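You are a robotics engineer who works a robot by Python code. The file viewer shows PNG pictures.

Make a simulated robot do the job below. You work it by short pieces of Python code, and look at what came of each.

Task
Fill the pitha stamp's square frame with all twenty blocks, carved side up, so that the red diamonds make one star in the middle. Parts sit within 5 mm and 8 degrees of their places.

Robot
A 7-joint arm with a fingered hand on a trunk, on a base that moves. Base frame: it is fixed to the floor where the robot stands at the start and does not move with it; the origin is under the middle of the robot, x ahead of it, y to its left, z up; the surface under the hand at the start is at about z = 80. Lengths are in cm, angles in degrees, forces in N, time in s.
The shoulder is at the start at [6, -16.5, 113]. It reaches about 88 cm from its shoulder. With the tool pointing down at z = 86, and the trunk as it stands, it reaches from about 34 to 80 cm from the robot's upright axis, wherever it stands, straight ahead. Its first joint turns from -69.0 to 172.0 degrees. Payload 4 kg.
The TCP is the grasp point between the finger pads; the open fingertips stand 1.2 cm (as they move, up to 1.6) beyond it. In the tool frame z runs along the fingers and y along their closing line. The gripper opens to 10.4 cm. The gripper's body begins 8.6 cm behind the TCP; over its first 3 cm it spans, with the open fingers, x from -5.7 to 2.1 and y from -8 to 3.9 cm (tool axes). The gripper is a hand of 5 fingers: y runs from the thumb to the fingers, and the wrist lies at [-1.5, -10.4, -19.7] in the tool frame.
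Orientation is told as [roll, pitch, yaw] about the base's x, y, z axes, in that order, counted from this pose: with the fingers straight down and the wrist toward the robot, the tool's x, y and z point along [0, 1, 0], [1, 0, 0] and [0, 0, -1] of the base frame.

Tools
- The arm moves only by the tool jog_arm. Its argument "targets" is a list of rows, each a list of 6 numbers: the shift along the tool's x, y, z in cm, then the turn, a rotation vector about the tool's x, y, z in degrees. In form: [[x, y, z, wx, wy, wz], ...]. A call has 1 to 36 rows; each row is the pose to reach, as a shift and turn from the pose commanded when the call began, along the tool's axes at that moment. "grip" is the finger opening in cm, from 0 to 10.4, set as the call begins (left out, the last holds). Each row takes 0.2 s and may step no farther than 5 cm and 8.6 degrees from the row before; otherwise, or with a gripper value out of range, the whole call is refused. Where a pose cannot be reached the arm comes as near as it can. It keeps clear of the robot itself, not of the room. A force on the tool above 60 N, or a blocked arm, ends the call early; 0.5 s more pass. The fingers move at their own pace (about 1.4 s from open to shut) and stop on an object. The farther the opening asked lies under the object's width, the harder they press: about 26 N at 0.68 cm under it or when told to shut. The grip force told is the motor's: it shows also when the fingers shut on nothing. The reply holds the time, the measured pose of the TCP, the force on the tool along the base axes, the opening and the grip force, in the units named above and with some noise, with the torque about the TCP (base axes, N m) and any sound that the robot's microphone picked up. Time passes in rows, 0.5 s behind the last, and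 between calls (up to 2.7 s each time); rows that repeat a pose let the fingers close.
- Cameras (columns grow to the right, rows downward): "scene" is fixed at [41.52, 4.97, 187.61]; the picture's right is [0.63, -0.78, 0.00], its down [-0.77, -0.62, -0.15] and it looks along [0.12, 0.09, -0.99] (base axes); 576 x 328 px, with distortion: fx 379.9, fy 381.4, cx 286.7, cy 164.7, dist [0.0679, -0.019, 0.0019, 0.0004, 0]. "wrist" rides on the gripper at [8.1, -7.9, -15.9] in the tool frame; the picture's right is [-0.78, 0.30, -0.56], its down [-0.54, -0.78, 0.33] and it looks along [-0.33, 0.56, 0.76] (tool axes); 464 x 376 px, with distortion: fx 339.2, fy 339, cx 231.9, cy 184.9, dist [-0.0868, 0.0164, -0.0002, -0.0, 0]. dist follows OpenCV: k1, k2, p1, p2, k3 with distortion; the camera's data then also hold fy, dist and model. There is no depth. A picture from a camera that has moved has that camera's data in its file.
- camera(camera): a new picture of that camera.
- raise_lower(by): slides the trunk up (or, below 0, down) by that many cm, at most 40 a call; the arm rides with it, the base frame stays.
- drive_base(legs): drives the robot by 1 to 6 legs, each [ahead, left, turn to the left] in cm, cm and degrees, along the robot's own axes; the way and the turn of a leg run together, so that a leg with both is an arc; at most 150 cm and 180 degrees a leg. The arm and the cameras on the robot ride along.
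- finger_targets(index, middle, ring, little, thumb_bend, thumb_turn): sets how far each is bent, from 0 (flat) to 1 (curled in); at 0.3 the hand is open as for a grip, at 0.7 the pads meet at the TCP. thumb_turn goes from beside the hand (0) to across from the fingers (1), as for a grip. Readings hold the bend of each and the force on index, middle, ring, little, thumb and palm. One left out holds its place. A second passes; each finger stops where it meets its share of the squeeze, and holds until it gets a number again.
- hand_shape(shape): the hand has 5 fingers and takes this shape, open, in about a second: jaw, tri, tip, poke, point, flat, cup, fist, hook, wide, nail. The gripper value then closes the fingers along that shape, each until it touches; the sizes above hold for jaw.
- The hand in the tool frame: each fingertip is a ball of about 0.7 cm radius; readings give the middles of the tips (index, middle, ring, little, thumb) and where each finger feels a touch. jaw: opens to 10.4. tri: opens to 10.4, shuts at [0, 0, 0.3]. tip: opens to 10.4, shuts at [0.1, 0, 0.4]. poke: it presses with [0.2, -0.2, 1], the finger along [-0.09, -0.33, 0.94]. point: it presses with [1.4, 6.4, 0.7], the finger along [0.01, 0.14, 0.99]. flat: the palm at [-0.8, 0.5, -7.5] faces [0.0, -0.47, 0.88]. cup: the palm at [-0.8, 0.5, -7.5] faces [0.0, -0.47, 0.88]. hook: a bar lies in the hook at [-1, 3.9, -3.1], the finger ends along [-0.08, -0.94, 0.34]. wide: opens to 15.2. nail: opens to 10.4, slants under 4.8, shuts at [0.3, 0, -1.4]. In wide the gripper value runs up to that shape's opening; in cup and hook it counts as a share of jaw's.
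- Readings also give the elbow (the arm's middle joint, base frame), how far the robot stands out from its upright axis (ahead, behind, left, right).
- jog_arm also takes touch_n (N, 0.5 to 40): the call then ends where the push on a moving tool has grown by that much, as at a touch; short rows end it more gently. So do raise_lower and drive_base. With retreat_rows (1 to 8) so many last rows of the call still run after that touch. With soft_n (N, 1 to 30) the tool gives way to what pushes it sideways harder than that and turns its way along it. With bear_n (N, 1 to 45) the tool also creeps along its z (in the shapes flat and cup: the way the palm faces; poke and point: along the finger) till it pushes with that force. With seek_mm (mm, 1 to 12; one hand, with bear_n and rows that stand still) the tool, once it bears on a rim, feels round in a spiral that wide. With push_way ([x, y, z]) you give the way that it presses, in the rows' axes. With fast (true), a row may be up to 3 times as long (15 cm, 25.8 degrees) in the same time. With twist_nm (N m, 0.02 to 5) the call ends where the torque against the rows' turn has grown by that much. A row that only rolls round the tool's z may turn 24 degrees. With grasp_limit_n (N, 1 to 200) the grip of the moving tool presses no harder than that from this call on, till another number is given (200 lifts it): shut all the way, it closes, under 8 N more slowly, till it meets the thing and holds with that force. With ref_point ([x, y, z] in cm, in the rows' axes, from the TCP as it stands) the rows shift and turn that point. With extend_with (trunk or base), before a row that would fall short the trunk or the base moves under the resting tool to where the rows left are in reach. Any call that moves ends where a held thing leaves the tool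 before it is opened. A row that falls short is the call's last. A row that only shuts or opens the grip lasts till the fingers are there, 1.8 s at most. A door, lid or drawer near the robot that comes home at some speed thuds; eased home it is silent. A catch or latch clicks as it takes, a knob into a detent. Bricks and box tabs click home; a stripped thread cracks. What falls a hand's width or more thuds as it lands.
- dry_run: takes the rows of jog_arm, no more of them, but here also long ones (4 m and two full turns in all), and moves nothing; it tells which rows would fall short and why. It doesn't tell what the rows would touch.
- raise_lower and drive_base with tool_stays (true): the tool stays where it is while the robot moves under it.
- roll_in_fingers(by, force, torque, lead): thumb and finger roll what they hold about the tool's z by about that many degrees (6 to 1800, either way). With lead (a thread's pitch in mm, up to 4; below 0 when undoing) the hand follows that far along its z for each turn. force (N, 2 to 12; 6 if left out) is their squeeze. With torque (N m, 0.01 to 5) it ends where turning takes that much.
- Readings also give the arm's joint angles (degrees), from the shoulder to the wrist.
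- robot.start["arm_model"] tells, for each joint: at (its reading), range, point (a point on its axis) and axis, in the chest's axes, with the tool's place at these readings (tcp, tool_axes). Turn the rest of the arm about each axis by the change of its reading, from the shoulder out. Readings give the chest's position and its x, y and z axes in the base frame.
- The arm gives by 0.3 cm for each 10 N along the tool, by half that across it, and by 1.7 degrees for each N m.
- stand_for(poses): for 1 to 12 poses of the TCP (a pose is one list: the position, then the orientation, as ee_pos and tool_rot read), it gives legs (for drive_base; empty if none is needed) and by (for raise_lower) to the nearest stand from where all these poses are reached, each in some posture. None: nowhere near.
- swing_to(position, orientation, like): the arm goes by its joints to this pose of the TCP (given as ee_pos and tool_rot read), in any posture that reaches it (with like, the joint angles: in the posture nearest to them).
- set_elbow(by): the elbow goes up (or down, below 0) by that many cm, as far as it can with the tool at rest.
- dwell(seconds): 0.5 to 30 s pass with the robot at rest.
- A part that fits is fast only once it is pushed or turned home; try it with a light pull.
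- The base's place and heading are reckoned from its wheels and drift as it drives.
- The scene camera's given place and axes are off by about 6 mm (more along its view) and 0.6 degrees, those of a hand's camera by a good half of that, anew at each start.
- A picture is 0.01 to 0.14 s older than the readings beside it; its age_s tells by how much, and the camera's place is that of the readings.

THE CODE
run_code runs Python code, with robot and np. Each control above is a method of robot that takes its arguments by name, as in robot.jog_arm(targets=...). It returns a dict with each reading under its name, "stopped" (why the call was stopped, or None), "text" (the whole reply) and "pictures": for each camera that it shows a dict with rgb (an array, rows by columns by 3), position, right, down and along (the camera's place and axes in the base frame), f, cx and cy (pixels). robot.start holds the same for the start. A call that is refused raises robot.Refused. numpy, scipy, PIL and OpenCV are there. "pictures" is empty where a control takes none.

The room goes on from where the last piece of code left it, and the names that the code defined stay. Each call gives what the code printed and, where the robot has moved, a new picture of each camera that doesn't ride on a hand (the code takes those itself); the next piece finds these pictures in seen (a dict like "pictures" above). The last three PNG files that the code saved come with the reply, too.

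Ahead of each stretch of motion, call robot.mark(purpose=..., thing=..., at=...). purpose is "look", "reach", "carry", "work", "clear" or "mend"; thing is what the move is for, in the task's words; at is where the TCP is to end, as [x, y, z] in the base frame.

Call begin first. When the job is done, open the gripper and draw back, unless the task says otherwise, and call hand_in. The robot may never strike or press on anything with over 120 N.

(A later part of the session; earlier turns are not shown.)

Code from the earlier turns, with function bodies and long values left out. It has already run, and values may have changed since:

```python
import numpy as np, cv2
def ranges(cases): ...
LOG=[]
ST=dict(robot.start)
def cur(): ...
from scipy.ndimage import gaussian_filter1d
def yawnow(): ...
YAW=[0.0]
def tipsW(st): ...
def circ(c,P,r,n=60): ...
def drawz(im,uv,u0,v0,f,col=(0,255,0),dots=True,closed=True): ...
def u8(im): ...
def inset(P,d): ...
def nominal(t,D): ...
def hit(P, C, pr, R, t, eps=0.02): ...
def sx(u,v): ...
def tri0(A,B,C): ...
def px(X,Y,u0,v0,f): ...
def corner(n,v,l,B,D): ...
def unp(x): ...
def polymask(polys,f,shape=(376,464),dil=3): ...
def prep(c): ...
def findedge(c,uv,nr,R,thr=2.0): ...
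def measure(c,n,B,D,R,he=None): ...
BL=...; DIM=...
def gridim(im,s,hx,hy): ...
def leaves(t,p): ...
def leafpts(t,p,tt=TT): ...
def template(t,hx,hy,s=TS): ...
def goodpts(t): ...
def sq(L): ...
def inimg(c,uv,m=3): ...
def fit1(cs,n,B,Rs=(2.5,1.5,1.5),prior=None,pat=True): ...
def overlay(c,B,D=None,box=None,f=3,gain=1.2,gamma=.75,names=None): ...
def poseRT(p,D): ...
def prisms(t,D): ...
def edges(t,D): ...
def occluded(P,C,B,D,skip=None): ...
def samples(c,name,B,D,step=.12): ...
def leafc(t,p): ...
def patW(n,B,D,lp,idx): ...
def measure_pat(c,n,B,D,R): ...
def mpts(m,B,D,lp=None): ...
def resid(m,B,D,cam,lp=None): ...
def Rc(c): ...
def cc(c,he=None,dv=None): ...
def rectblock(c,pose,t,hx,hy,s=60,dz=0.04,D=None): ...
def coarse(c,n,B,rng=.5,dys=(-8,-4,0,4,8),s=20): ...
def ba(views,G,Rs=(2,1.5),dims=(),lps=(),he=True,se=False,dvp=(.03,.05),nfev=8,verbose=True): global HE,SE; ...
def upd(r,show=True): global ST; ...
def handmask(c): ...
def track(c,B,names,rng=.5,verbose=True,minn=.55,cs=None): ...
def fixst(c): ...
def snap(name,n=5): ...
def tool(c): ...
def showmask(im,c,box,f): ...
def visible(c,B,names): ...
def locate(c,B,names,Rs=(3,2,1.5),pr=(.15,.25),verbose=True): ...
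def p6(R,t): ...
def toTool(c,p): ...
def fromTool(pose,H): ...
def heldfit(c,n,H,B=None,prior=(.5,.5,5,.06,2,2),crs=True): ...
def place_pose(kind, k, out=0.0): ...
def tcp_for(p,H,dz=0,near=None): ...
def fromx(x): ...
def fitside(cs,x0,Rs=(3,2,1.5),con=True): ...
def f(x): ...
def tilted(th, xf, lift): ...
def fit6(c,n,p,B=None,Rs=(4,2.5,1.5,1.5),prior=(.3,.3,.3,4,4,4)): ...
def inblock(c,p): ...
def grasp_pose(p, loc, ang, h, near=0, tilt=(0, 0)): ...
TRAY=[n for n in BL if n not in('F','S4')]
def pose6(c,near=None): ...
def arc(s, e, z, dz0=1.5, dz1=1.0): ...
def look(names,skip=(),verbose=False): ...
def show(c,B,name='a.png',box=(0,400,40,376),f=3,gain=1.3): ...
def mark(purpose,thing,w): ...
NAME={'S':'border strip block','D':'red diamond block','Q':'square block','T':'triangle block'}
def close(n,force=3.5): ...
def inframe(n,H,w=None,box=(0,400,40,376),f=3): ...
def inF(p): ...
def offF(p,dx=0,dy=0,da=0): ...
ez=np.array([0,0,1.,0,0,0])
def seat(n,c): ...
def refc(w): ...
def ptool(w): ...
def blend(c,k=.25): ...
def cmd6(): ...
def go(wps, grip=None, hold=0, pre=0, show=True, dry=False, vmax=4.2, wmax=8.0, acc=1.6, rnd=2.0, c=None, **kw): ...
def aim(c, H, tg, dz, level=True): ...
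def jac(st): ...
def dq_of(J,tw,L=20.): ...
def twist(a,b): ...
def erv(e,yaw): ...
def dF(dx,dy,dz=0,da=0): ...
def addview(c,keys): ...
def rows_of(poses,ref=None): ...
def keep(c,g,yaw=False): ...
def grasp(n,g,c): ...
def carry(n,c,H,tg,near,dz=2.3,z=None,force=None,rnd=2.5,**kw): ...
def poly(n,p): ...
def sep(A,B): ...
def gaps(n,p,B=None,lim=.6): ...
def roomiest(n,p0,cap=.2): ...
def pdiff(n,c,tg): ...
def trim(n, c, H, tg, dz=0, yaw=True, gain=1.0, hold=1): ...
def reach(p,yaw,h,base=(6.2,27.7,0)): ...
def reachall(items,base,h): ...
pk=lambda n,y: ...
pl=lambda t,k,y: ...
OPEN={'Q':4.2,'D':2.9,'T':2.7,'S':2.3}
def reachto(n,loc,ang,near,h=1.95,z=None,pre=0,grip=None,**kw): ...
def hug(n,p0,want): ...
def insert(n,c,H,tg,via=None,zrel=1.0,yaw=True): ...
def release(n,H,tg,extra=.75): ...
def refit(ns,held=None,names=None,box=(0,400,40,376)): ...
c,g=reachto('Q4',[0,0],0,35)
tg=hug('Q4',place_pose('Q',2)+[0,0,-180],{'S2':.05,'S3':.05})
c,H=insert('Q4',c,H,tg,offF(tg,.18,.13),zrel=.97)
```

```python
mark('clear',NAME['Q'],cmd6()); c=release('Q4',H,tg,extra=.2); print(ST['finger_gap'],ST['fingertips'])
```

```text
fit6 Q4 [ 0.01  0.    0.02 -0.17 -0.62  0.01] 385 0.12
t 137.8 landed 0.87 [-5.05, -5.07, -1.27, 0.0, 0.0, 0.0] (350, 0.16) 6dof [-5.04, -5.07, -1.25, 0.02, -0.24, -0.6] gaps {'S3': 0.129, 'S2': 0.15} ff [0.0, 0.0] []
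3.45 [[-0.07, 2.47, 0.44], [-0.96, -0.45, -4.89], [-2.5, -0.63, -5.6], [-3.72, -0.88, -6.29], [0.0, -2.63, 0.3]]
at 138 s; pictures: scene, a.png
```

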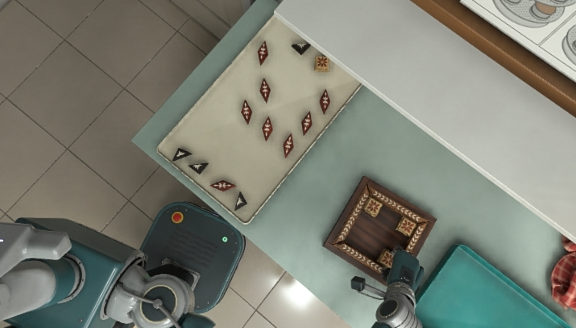

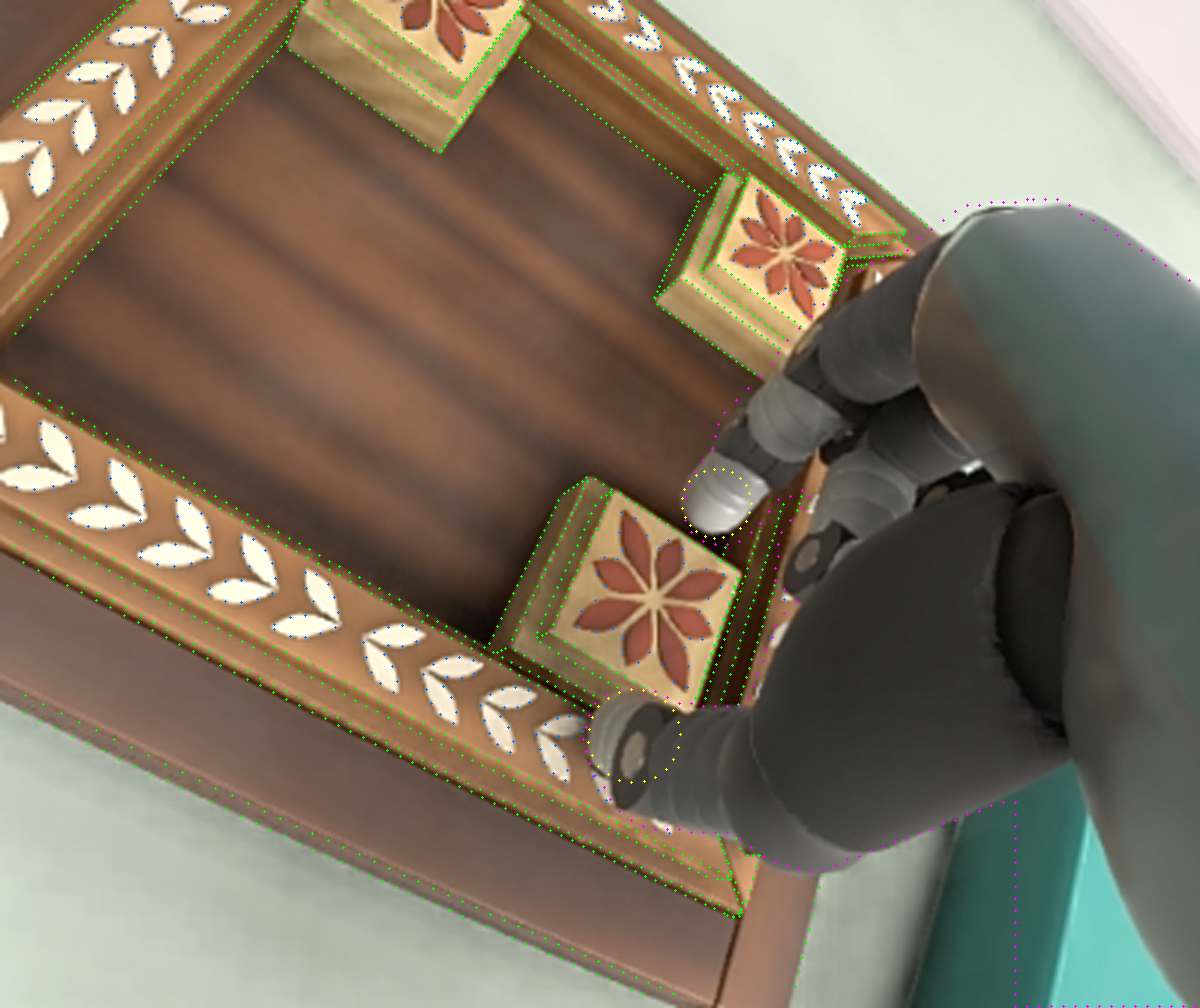

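```python
c,g=reachto('Q3',[0,0],0,35,h=1.9)
print(g, pose6(c))
```

```text
18 every row is in reach
t 141.9 pos [85.0, 25.36, 84.15] rot [0.1, -0.4, 34.4] F [0.0, 0.5, -1.3] gap 3.96 gf 0.1 ff [0.1, 0.0] tips [[0.0, 2.87, 0.35], [-0.04, -2.93, 0.32]] touch None cam [  8.14  -7.96 -15.72] stop None 
   rows 19 q [77.6, 34.3, -80.1, 50.6, 83.4, -48.2, -5.3] elbow [48.09, 3.74, 106.71] chest z 112.88 []
loc ['Q3', 'T4'] dv [ 0.03  0.06  0.07  0.16 -0.07 -0.17] n 754 med 0.13
Q3 0.88 [84.61 25.52 34.53] d [ 0.01 -0.   -0.21] (415, 0.12)
arm err [ 0.33 -0.12 -0.27  0.15  0.1  -0.41]
[ 8.46907341e+01  2.55042472e+01  8.28991219e+01  3.18055468e-15
 -7.00000000e-01  3.45303096e+01] [85.01465766 25.3860101  84.12419584  0.14626553 -0.5984711  34.32976348]
at 142 s; pictures: scene, a.png
```

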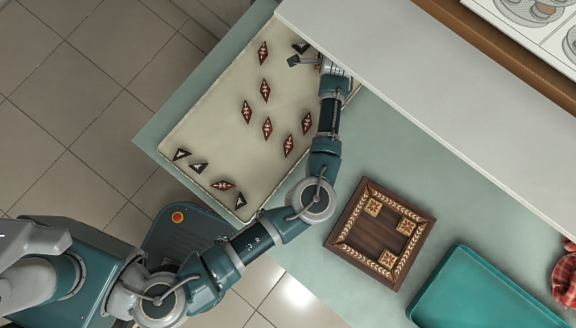

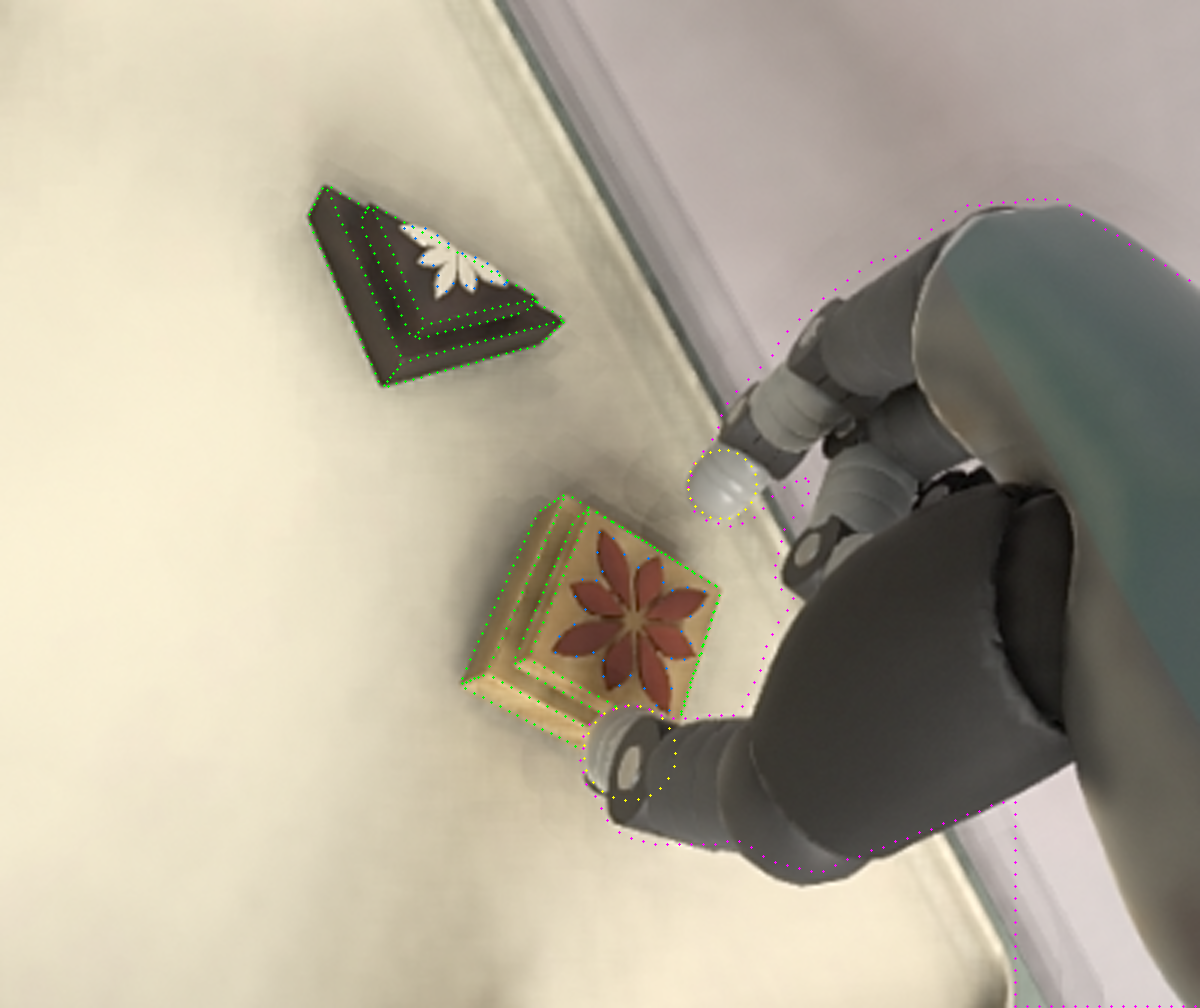

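```python
c=grasp('Q3',g,c); c,H=close('Q3',2.8)
tg=hug('Q3',place_pose('Q',1)+[0,0,-90],{'S2':.06,'S1':.06}); print(tg,inF(tg),gaps('Q3',tg))
go(arc(cmd6(),tcp_for(tg,H,1.0,7),87.0),dry=True,rnd=2.5)
```

```text
before closing [[2.91, 0.11, 2.12], [-2.89, 0.06, 2.11]] ff [0.0, 0.1] err [-0.1   0.13  0.21 -0.11  0.17  0.3 ]
t 144.4 pos [84.34, 25.48, 83.15] rot [0.1, -0.4, 34.4] F [-0.8, -0.1, -1.0] gap 2.87 gf 2.7 ff [2.7, 2.7] tips [[-0.01, 2.23, 0.39], [0.01, -2.33, 0.26]] touch [[-0.05, 1.75, 0.44], None, None, None, [0.02, -1.74, 0.31]] cam [  8.05  -7.96 -15.81] stop None 
Q3 0.83 [84.57 25.42 34.63] d [-0.04 -0.1   0.1 ] (332, 0.17)
fit6 Q3 [ 0.01 -0.01  0.   -0.23 -0.48 -0.07] 334 0.15
tips in block [[2.23, 0.08, 2.1], [-2.33, 0.09, 2.21]] H [-0.101 -0.009  2.475]
[ 50.46752409 -12.47162445   7.47230626] [-5.17, 5.16, 0.0, 0.0, 0.0, 0.0] {'S1': 0.06, 'S2': 0.06}
16 every row is in reach
at 144 s; pictures: scene, a.png
```

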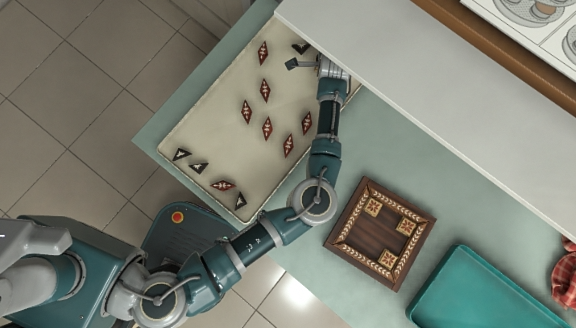

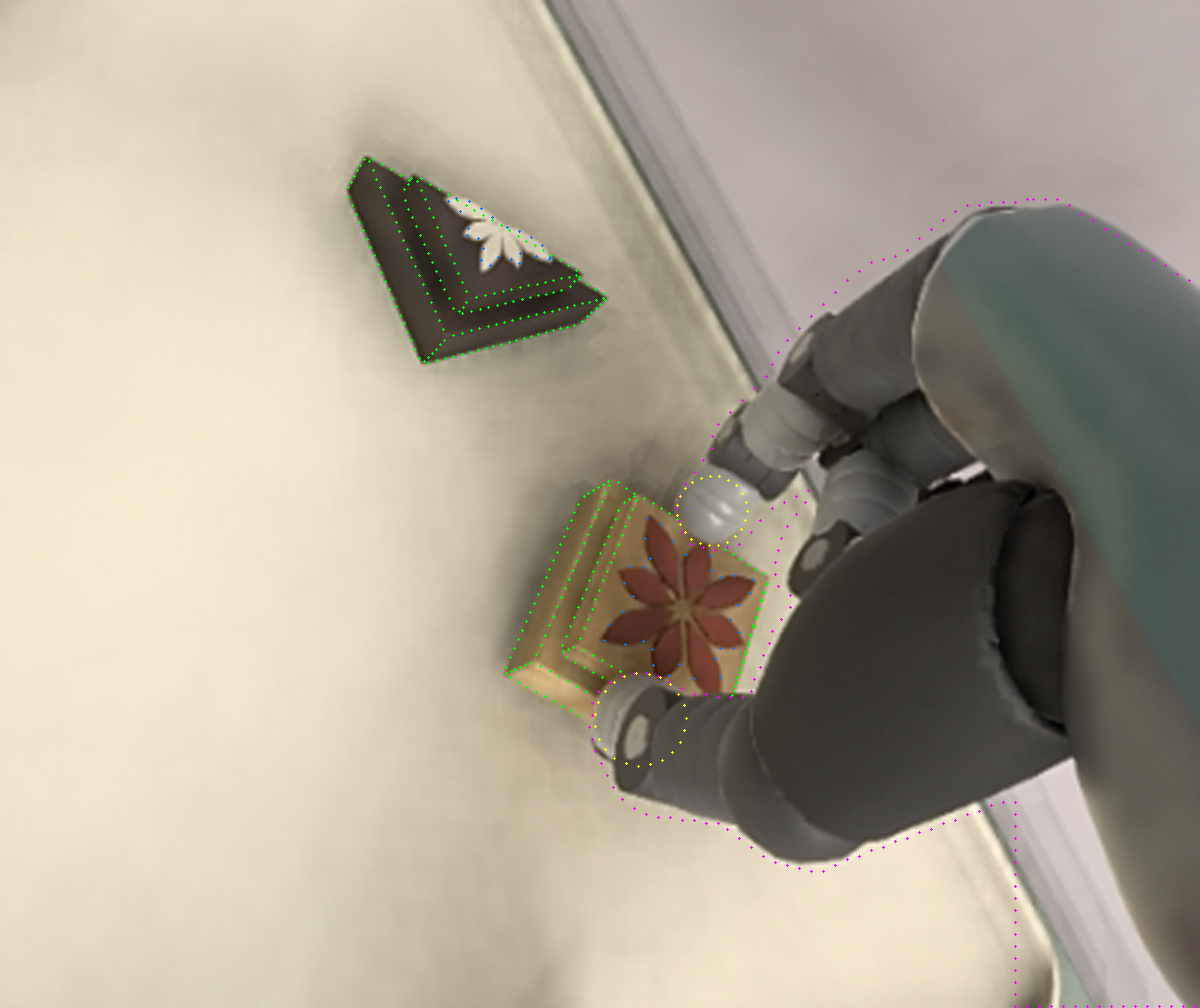

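```python
r=go([cmd6()-ez*.3],hold=1,vmax=.3)
c=look(TRAY,skip=['Q3']); o=track(c,BL,['Q3']); Bv={k:BL[k] for k in TRAY}
p=fit6(c,'Q3',o['Q3'],Bv,Rs=(1.5,1.5),prior=(.3,.3,.05,2,2,2)); H=toTool(c,p); print('tips in block',inblock(c,p).tolist(),'H',H[1].round(3))
```

```text
t 145.4 pos [84.35, 25.53, 83.08] rot [0.1, -0.5, 34.4] F [0.5, -0.1, 1.6] gap 2.9 gf 2.7 ff [3.0, 2.9] tips [[-0.01, 2.23, 0.39], [0.01, -2.33, 0.26]] touch [[0.03, 1.76, 0.43], None, None, None, [-0.01, -1.79, 0.4]] cam [  8.12  -7.81 -15.74] stop None 
   rows 3 q [77.4, 34.8, -82.5, 52.0, 83.9, -46.2, -4.0] elbow [48.26, 3.69, 106.55] chest z 112.88 []
Q3 0.84 [84.63 25.53 34.08] d [ 0.02  0.01 -0.45] (330, 0.16)
fit6 Q3 [ 0.01 -0.01 -0.01 -0.25 -0.3  -0.05] 332 0.15
tips in block [[2.23, 0.13, 1.97], [-2.33, 0.1, 2.07]] H [-0.127 -0.019  2.345]
at 145 s; pictures: scene
```

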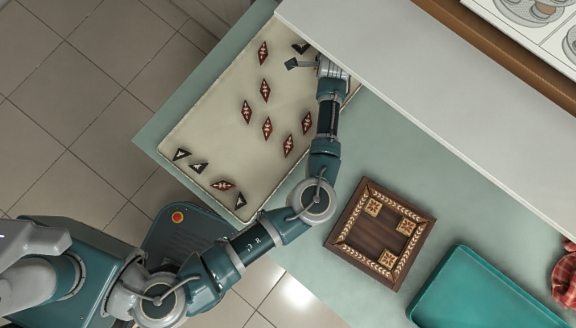

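```python
c,H=carry('Q3',c,H,offF(tg,.2,-.2),7,dz=2.4,z=87.0); print(pdiff('Q3',c,tg),gaps('Q3',c['B']['Q3']))
```

```text
t 149.8 pos [50.58, -12.44, 85.99] rot [0.2, -0.3, 8.3] F [0.3, -0.3, -0.2] gap 2.99 gf 2.8 ff [3.1, 3.0] tips [[-0.01, 2.23, 0.39], [0.03, -2.19, 0.28]] touch [[0.0, 1.64, 0.42], None, None, None, [-0.07, -1.55, 0.3]] cam [  8.13  -7.93 -15.84] stop None 
   rows 17 q [72.7, 118.4, -93.5, 116.7, 83.7, -32.4, 8.1] elbow [10.56, -19.83, 116.83] chest z 112.84 []
loc ['F', 'S4', 'S1', 'S3', 'S2', 'Q1', 'Q4'] dv [ 0.09 -0.06 -0.14  0.09  0.04  0.08] n 2908 med 0.14
fit6 Q3 [ 0.   -0.01  0.02  1.33  1.07  1.47] 294 0.16
score 0.79 pose [-5.06, 5.0, 1.93, 2.31, 1.38, 1.02] tips [[2.26, 0.08, 1.99], [-2.16, 0.19, 2.0]] slip [ 0.037 -0.049 -0.017] [ 0.9  1.5 -1.5]
arm err [-0.03  0.   -0.11 -0.1   0.16  0.44]
[-0.13942272  0.15302515 -1.92543022] {'S1': 0.156, 'S2': 0.107}
at 150 s; pictures: scene, a.png
```

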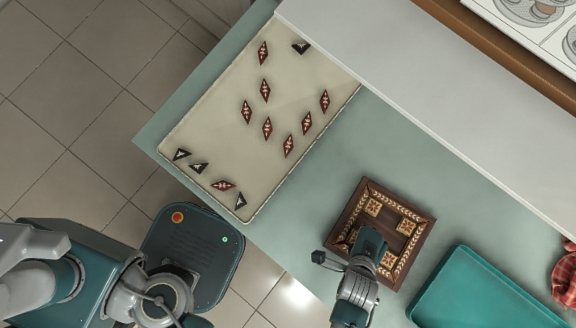

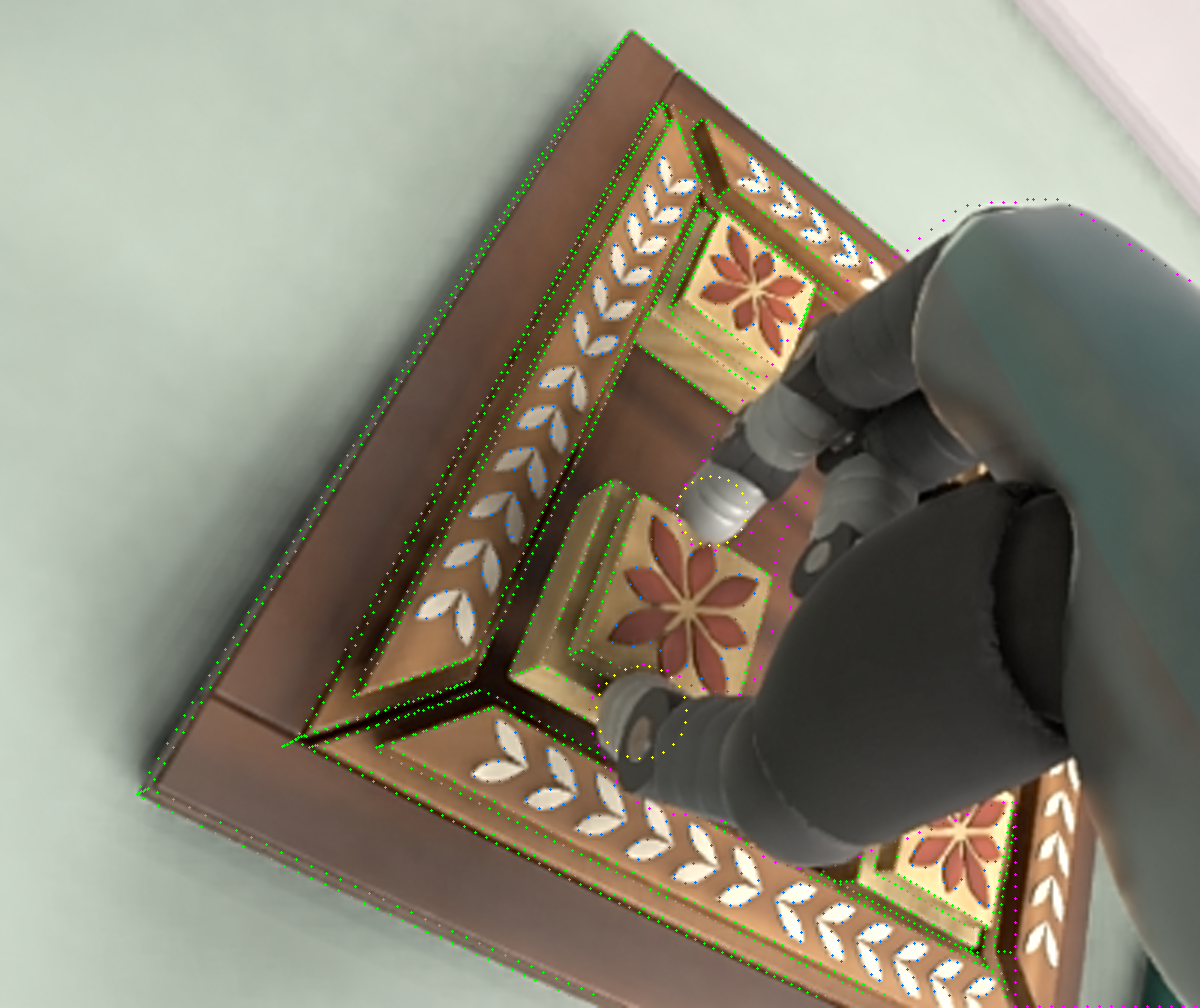

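```python
c,H=insert('Q3',c,H,offF(tg,.03,-.02),offF(tg,.2,-.2),zrel=1.02)
```

```text
t 150.9 F [0.5, 1.1, 0.2] ff [2.9, 3.0] gap 2.99 touch [[0.01, 1.71, 0.41], [0.02, -1.63, 0.26]]
loc ['F', 'S4', 'S1', 'S2', 'Q1', 'Q4'] dv [ 0.08  0.03  0.03  0.08 -0.    0.2 ] n 2789 med 0.14
fit6 Q3 [ 0.05 -0.04  0.02 -0.45 -0.38  0.08] 298 0.18
score 0.83 pose [-5.1, 5.0, -0.29, 1.19, 0.96, 0.7] tips [[2.27, 0.06, 1.95], [-2.15, 0.18, 1.99]] slip [ 0.003 -0.002 -0.02 ] [-0.3 -0.5 -0.1]
arm err [ 0.07 -0.14  0.15  0.08  0.   -0.36]
gaps {'S1': 0.206, 'S2': 0.127} off [-0.06  0.13  0.29]
at 151 s; pictures: scene, a.png
```

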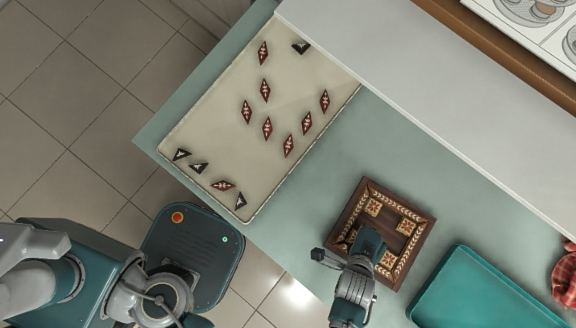

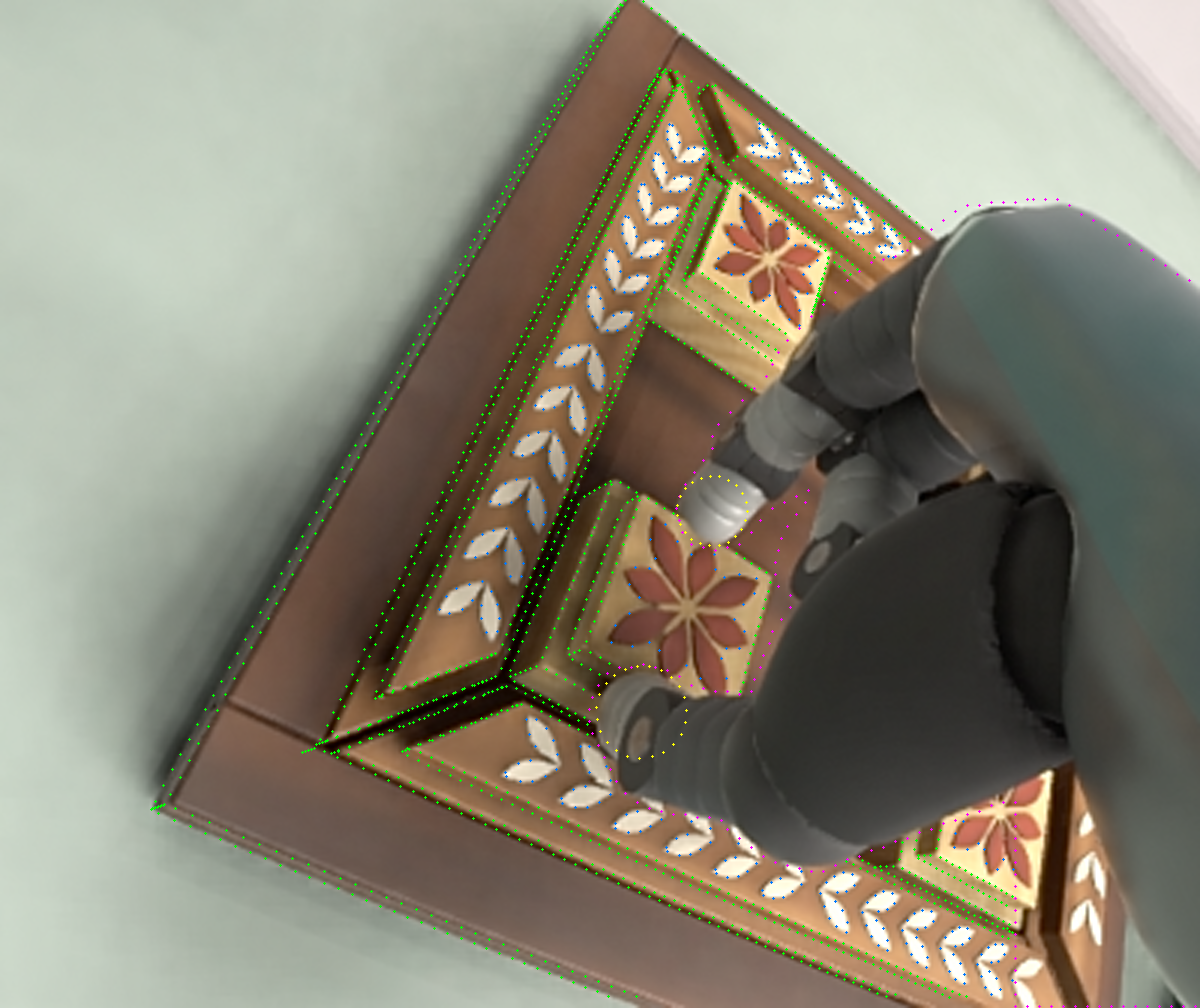

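```python
c,H=insert('Q3',c,H,offF(tg,.02,0),zrel=1.02,yaw=False)
```

```text
t 151.3 F [0.2, 0.2, -0.2] ff [3.0, 3.1] gap 2.99 touch [[-0.12, 1.71, 0.36], [-0.03, -1.61, 0.37]]
loc ['F', 'S4', 'S1', 'S2', 'Q1', 'Q4'] dv [0.01 0.   0.04 0.09 0.04 0.03] n 2716 med 0.15
fit6 Q3 [ 0.06 -0.04  0.01  0.02 -0.21  0.04] 264 0.2
score 0.82 pose [-5.15, 5.16, -0.29, 1.04, 0.91, 0.46] tips [[2.28, 0.06, 1.94], [-2.14, 0.17, 1.99]] slip [ 0.003  0.001 -0.006] [-0.2 -0.  -0. ]
arm err [ 0.01 -0.01  0.02 -0.04 -0.03 -0.04]
gaps {'S1': 0.056, 'S2': 0.077} off [-0.01  0.01  0.29]
at 151 s; pictures: scene, a.png
```

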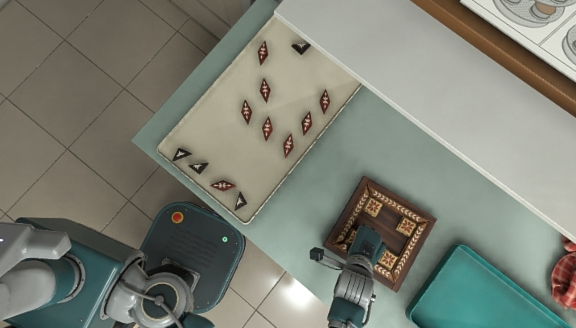

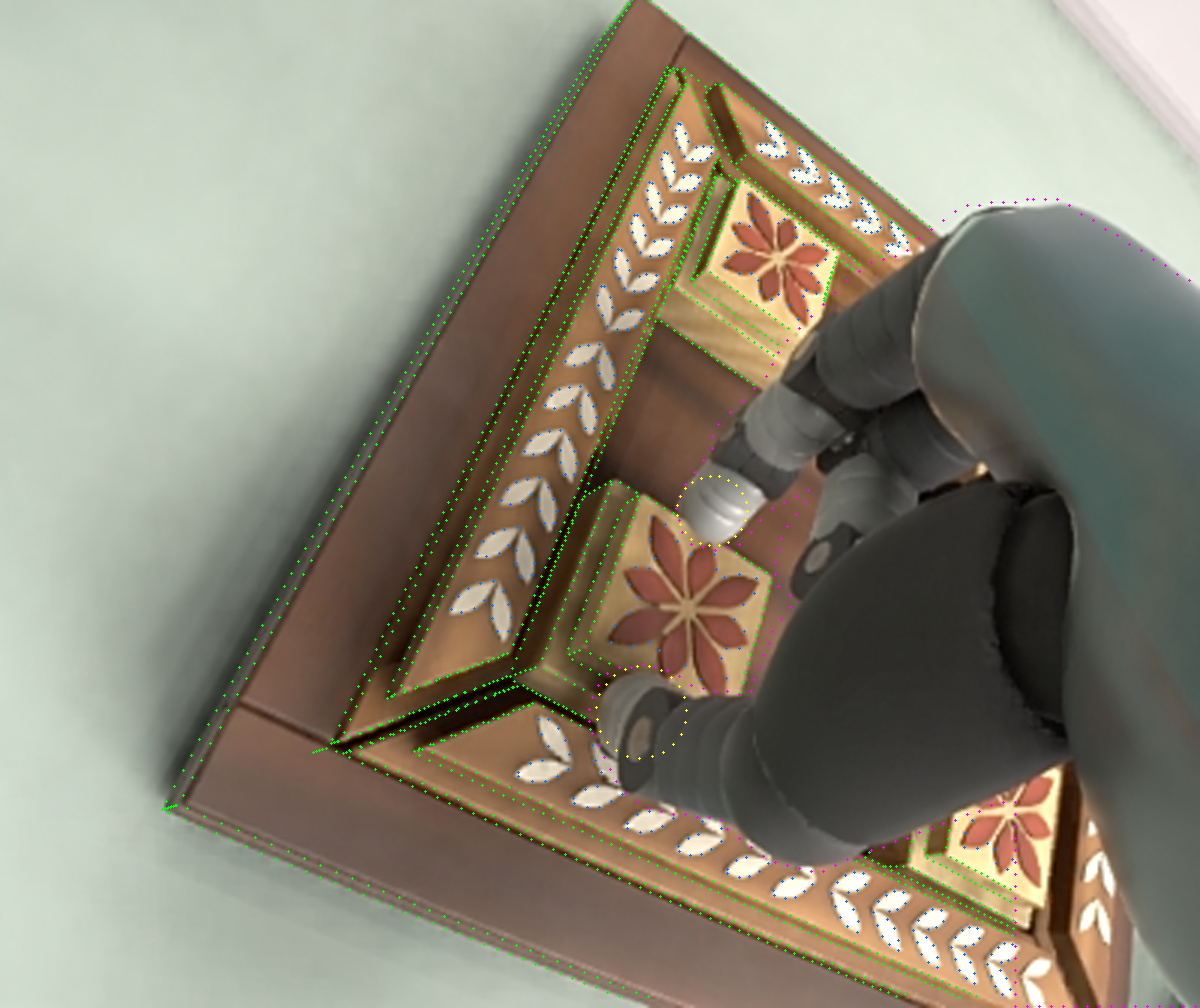

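```python
mark('clear',NAME['Q'],cmd6()); c=release('Q3',H,tg,extra=.2); print(ST['finger_gap'],ST['fingertips'])
```

```text
fit6 Q3 [ 0.07 -0.04 -0.08 -0.32 -0.98  0.13] 322 0.09
t 152.4 landed 0.83 [-5.08, 5.16, 0.12, 0.0, 0.0, 0.0] (322, 0.11) 6dof [-5.01, 5.11, 0.25, -0.08, -0.44, -0.92] gaps {'S1': 0.061, 'S2': 0.148} ff [0.0, 0.1] []
3.38 [[0.03, 2.53, 0.36], [-0.88, -0.4, -4.84], [-2.37, -0.75, -5.69], [-3.72, -0.78, -6.35], [0.01, -2.48, 0.3]]
at 152 s; pictures: scene, a.png
```

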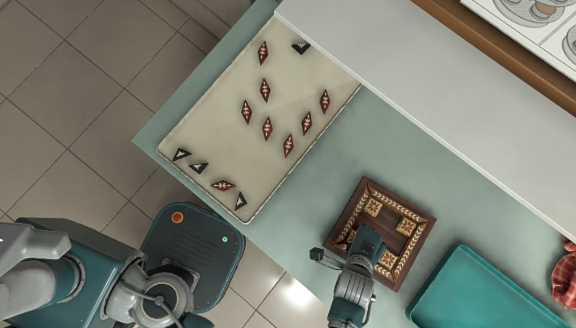

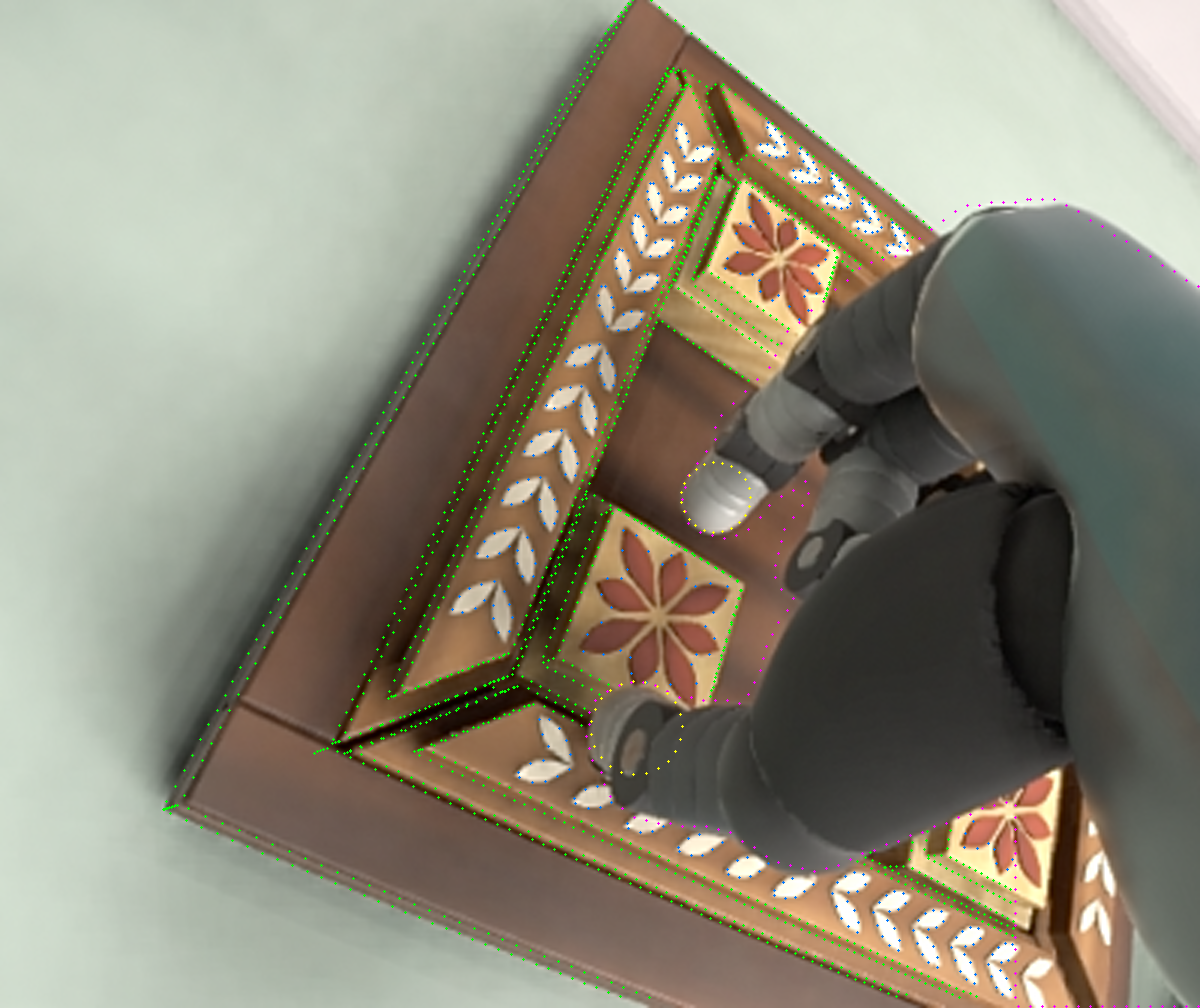

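```python
L=[l for l in LOG if l.get('shape')=='tip']
seen_=set(); A=[]
for l in L:
    f=np.array(l['fingertips']); key=tuple(f[[0,4]].ravel())
    if key in seen_: continue
    seen_.add(key); A.append(np.r_[l['time'],l['finger_gap'],f[0],f[4],l['finger forces'][0],l['finger forces'][4]])
A=np.array(A); np.set_printoptions(suppress=True,linewidth=160)
d=A[:,3]-A[:,6]
for lo,hi in((2.3,3.2),(3.2,4.2),(4.2,4.8),(4.8,6.2)):
    m=(d>lo)&(d<=hi); print(lo,hi,m.sum(),A[m,1:].mean(0).round(2),A[m,2:8].std(0).round(2))
T=[(np.array(l['touch'][0]),np.array(l['touch'][4]),l['finger_gap']) for l in L if l.get('touch') and l['touch'][0] and l['touch'][4]]
for lo,hi in((0,2),(2,4)):
    t=[x for x in T if lo<x[2]<=hi]; print(len(t),np.mean([x[0] for x in t],0).round(2),np.mean([x[1] for x in t],0).round(2),np.std([x[0] for x in t],0).round(2))
print(DIM)
```

```text
2.3 3.2 13 [ 1.17  0.08  1.25  0.38 -0.01 -1.44  0.32  3.5   3.36] [0.05 0.11 0.03 0.04 0.06 0.07]
3.2 4.2 10 [ 2.27  0.01  1.77  0.41 -0.01 -1.88  0.29  0.72  0.65] [0.04 0.09 0.05 0.04 0.1  0.03]
4.2 4.8 10 [ 2.82  0.    2.2   0.4   0.   -2.28  0.31  2.81  2.64] [0.04 0.07 0.04 0.04 0.11 0.04]
4.8 6.2 9 [ 3.81 -0.    2.68  0.39 -0.02 -2.77  0.29  0.54  0.61] [0.05 0.15 0.07 0.06 0.17 0.03]
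22 [0.08 0.78 0.49] [ 0.01 -0.85  0.38] [0.07 0.07 0.11]
18 [0.   1.61 0.41] [-0.01 -1.59  0.34] [0.05 0.21 0.08]
{'a': 4.2009856323439045, 'dl': 0.05472773812916652, 'e': 0.38494348782733395, 'h1': 1.3505187982569573, 'h2': 0.6935759544567145, 'w': 2.4176443199746114, 'z0': 80.66341388656632, 'hp': 0.10772822930569678, 'Li': 19.318796077114666, 'Lo': 22.73728072880151, 'zr': 82.37792682212023, 'zf': 81.22962578000303, 'zt': 80.34737641997445}
at 152 s; pictures: none, as the robot has not moved
```

```python
def plan(wps,vmax=4.2,wmax=8.0,acc=1.6,rnd=2.0,start=None,vend=0.25):
    if start is None:
        s=np.r_[ST['ee_pos'],ST['tool_rot']].astype(float); s[5]+=360*round((YAW[0]-s[5])/360)
    else: s=np.array(start,float)
    W=np.array([s]+[np.array(w,float) for w in wps]); k=vmax/wmax
    def ln(D): return np.maximum(np.linalg.norm(D[:,:3],axis=1),k*np.linalg.norm(D[:,3:],axis=1))
    L=np.r_[0,np.cumsum(ln(np.diff(W,axis=0))+1e-6)]; n=max(int(L[-1]/0.05),8); u=np.linspace(0,L[-1],n)
    C=np.stack([np.interp(u,L,W[:,i]) for i in range(6)],1)
    if len(W)>2 and rnd>0:
        m=n-1; E=np.r_[2*C[0]-C[1:m+1][::-1],C,2*C[-1]-C[:-1][::-1][:m]]
        C=gaussian_filter1d(E,rnd/2/(u[1]),axis=0,mode='nearest')[m:m+n]; C[0]=W[0]; C[-1]=W[-1]
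    L=np.r_[0,np.cumsum(ln(np.diff(C,axis=0))+1e-9)]; rem=L[-1]-L
    v=np.minimum(vmax,np.minimum(np.sqrt(2*acc*L+.3**2),np.sqrt(2*acc*rem+vend**2))); v=np.minimum(v,vend+.6*rem)
    T=np.r_[0,np.cumsum(np.diff(L)/((v[1:]+v[:-1])/2))]; N=max(1,int(np.ceil(T[-1])))
    tt=np.linspace(0,T[-1],N+1)[1:]
    return np.stack([np.interp(tt,T,C[:,i]) for i in range(6)],1)
PIN=np.array([.02,-.07,.35])
print(prisms('T',DIM)); print(prisms('D',DIM))
TL={'T':(0,0)}
def reachto(n,loc,ang,near,h=1.95,z=None,pre=0,grip=None,tl=(0,-1),hz=1.2,**kw):
    g=grasp_pose(BL[n],loc,ang,h,near=near,tilt=tl); hv=g+ez*hz; mark('reach',NAME[n[0]],g); s=cmd6()
    wps=arc(s,hv,z or 87.0)
    if s[2]>=(z or 87.0): wps=wps[1:]
    assert go(wps,dry=True,pre=pre,rnd=2.5,wmax=kw.get('wmax',8))
    r=go(wps,grip=grip or OPEN[n[0]],pre=pre,hold=0,rnd=2.5,**kw); assert not r['stopped']
    c=look(TRAY,verbose=True); BL.update(track(c,BL,[n])); print('arm err',(pose6(c)-cmd6()).round(2)); blend(c)
    show(c,{k:BL[k] for k in TRAY})
    return c,grasp_pose(BL[n],loc,ang,h,near=near,tilt=tl)
Pp=prisms('T',DIM)[1][0]; TLOC=[(Pp[:,0].max()+Pp[:,0].min())/2,0]; print(TLOC)
g=grasp_pose(BL['T4'],TLOC,180,2.0,near=41); print(g); go(arc(cmd6(),g,87.0),dry=True,rnd=2.5)
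```

```text
[(array([[ 1.90296691,  0.        ],
       [-0.93545407,  2.83842098],
       [-0.93545407, -2.83842098]]), 0, 1.3505187982569573), (array([[ 1.35857461,  0.        ],
       [-0.55051058,  1.90908519],
       [-0.55051058, -1.90908519]]), 1.3505187982569573, 2.0440947527136717)]
[(array([[ 3.73819417,  0.        ],
       [ 0.        ,  1.54841072],
       [-3.73819417,  0.        ],
       [ 0.        , -1.54841072]]), 0, 1.3505187982569573), (array([[ 2.73228836,  0.        ],
       [ 0.        ,  1.1317509 ],
       [-2.73228836,  0.        ],
       [ 0.        , -1.1317509 ]]), 1.3505187982569573, 2.0440947527136717)]
[np.float64(0.4040320123280777), 0]
[84.45948212 33.09930089 83.01341389  0.          0.         41.05950192]
19 every row is in reach
at 152 s; pictures: scene
```

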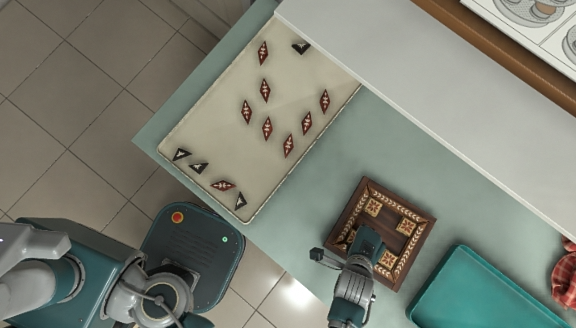

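```python
c,g=reachto('T4',TLOC,180,41,h=2.0,tl=(0,0))
print(g, pose6(c), inblock(c,BL['T4']))
```

```text
19 every row is in reach
t 157.3 pos [84.49, 33.07, 84.27] rot [-0.1, -0.1, 40.7] F [0.3, 0.4, -0.9] gap 2.75 gf 0.0 ff [0.1, 0.0] tips [[0.02, 2.06, 0.36], [0.03, -2.09, 0.27]] touch None cam [  8.18  -8.01 -15.88] stop None 
   rows 19 q [77.6, 24.8, -78.2, 44.2, 82.9, -49.6, -9.6] elbow [49.08, 8.94, 106.64] chest z 113.23 []
loc ['D1', 'T4'] dv [ 0.13  0.02 -0.02  0.04  0.01  0.14] n 648 med 0.13
T4 0.95 [  84.7    33.34 -139.1 ] d [-0.    0.   -0.16] (327, 0.1)
arm err [ 0.1  -0.06  0.11 -0.19 -0.15 -0.14]
[84.45781339 33.10178643 83.01341389  0.          0.         40.90423341] [84.55943206 33.03590529 84.32279891 -0.19331468 -0.15001422 40.92312896] [[-1.76  0.12  3.3 ]
 [ 2.39  0.11  3.38]]
at 157 s; pictures: scene, a.png
```

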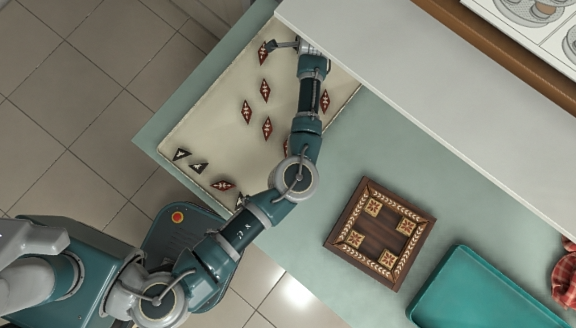

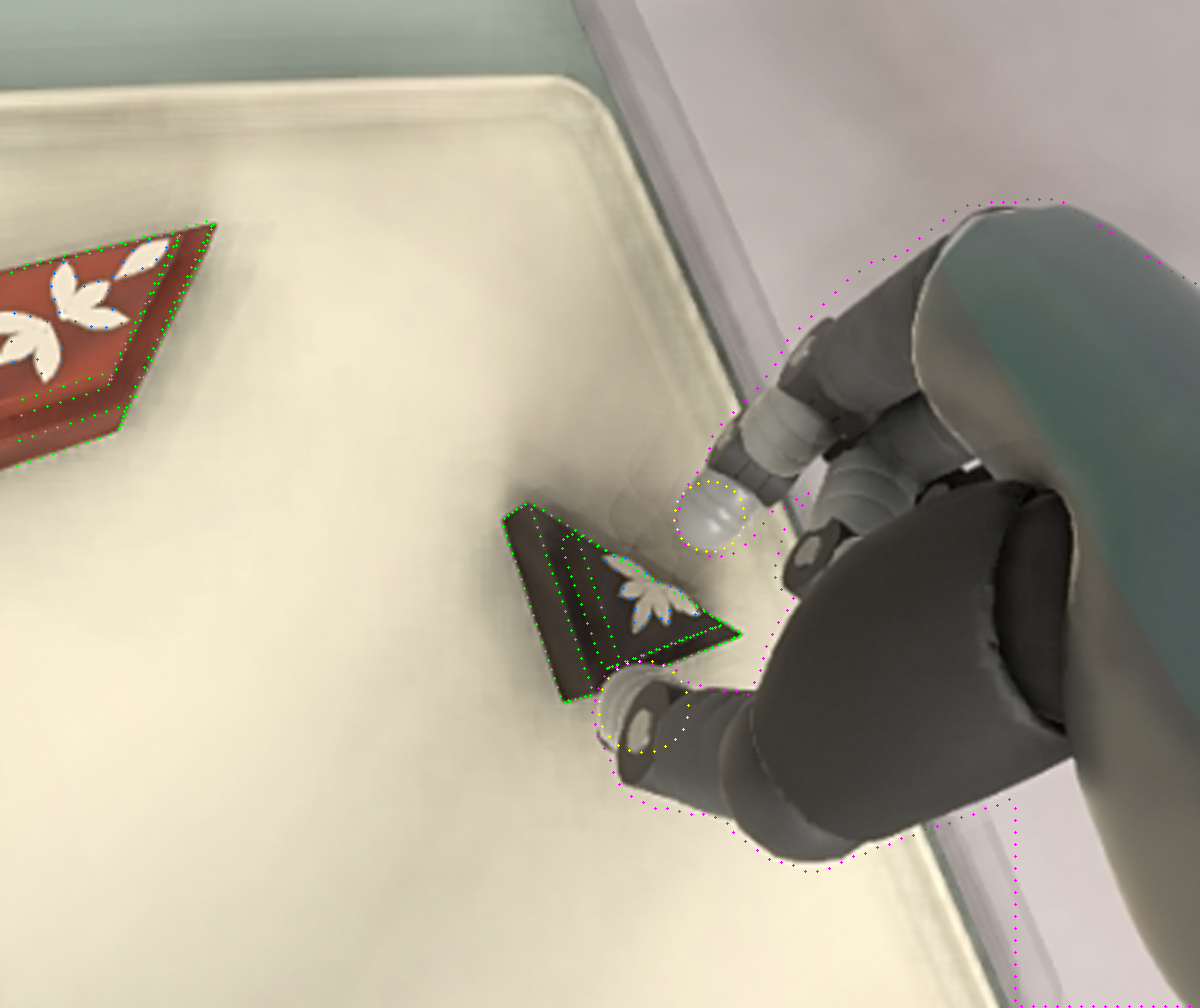

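```python
def grasp(n,g,c):
    w=keep(c,g); s=pose6(c); m=w.copy(); m[2]=min(s[2],w[2]+.8)
    r=go([m,w] if s[2]-w[2]>.9 else [w],c=c,hold=0,show=False,rnd=.3,vmax=1.0,acc=.8)
    c1=look(TRAY); print('before closing',inblock(c1,BL[n]).tolist(),'ff',[r['finger forces'][i] for i in(0,4)],'err',(pose6(c1)-w).round(2),'dv',c1['dv'].round(2))
    show(c1,{k:BL[k] for k in TRAY},box=(140,320,110,290),f=6,gain=1.8)
    return c1
c=grasp('T4',g,c)
```

```text
before closing [[-1.78, -0.02, 2.06], [2.37, -0.03, 2.14]] ff [0.1, 0.1] err [ 0.03  0.05  0.06  0.06  0.12 -0.02] dv [0.14 0.05 0.04 0.06 0.03 0.12]
at 158 s; pictures: scene, a.png
```

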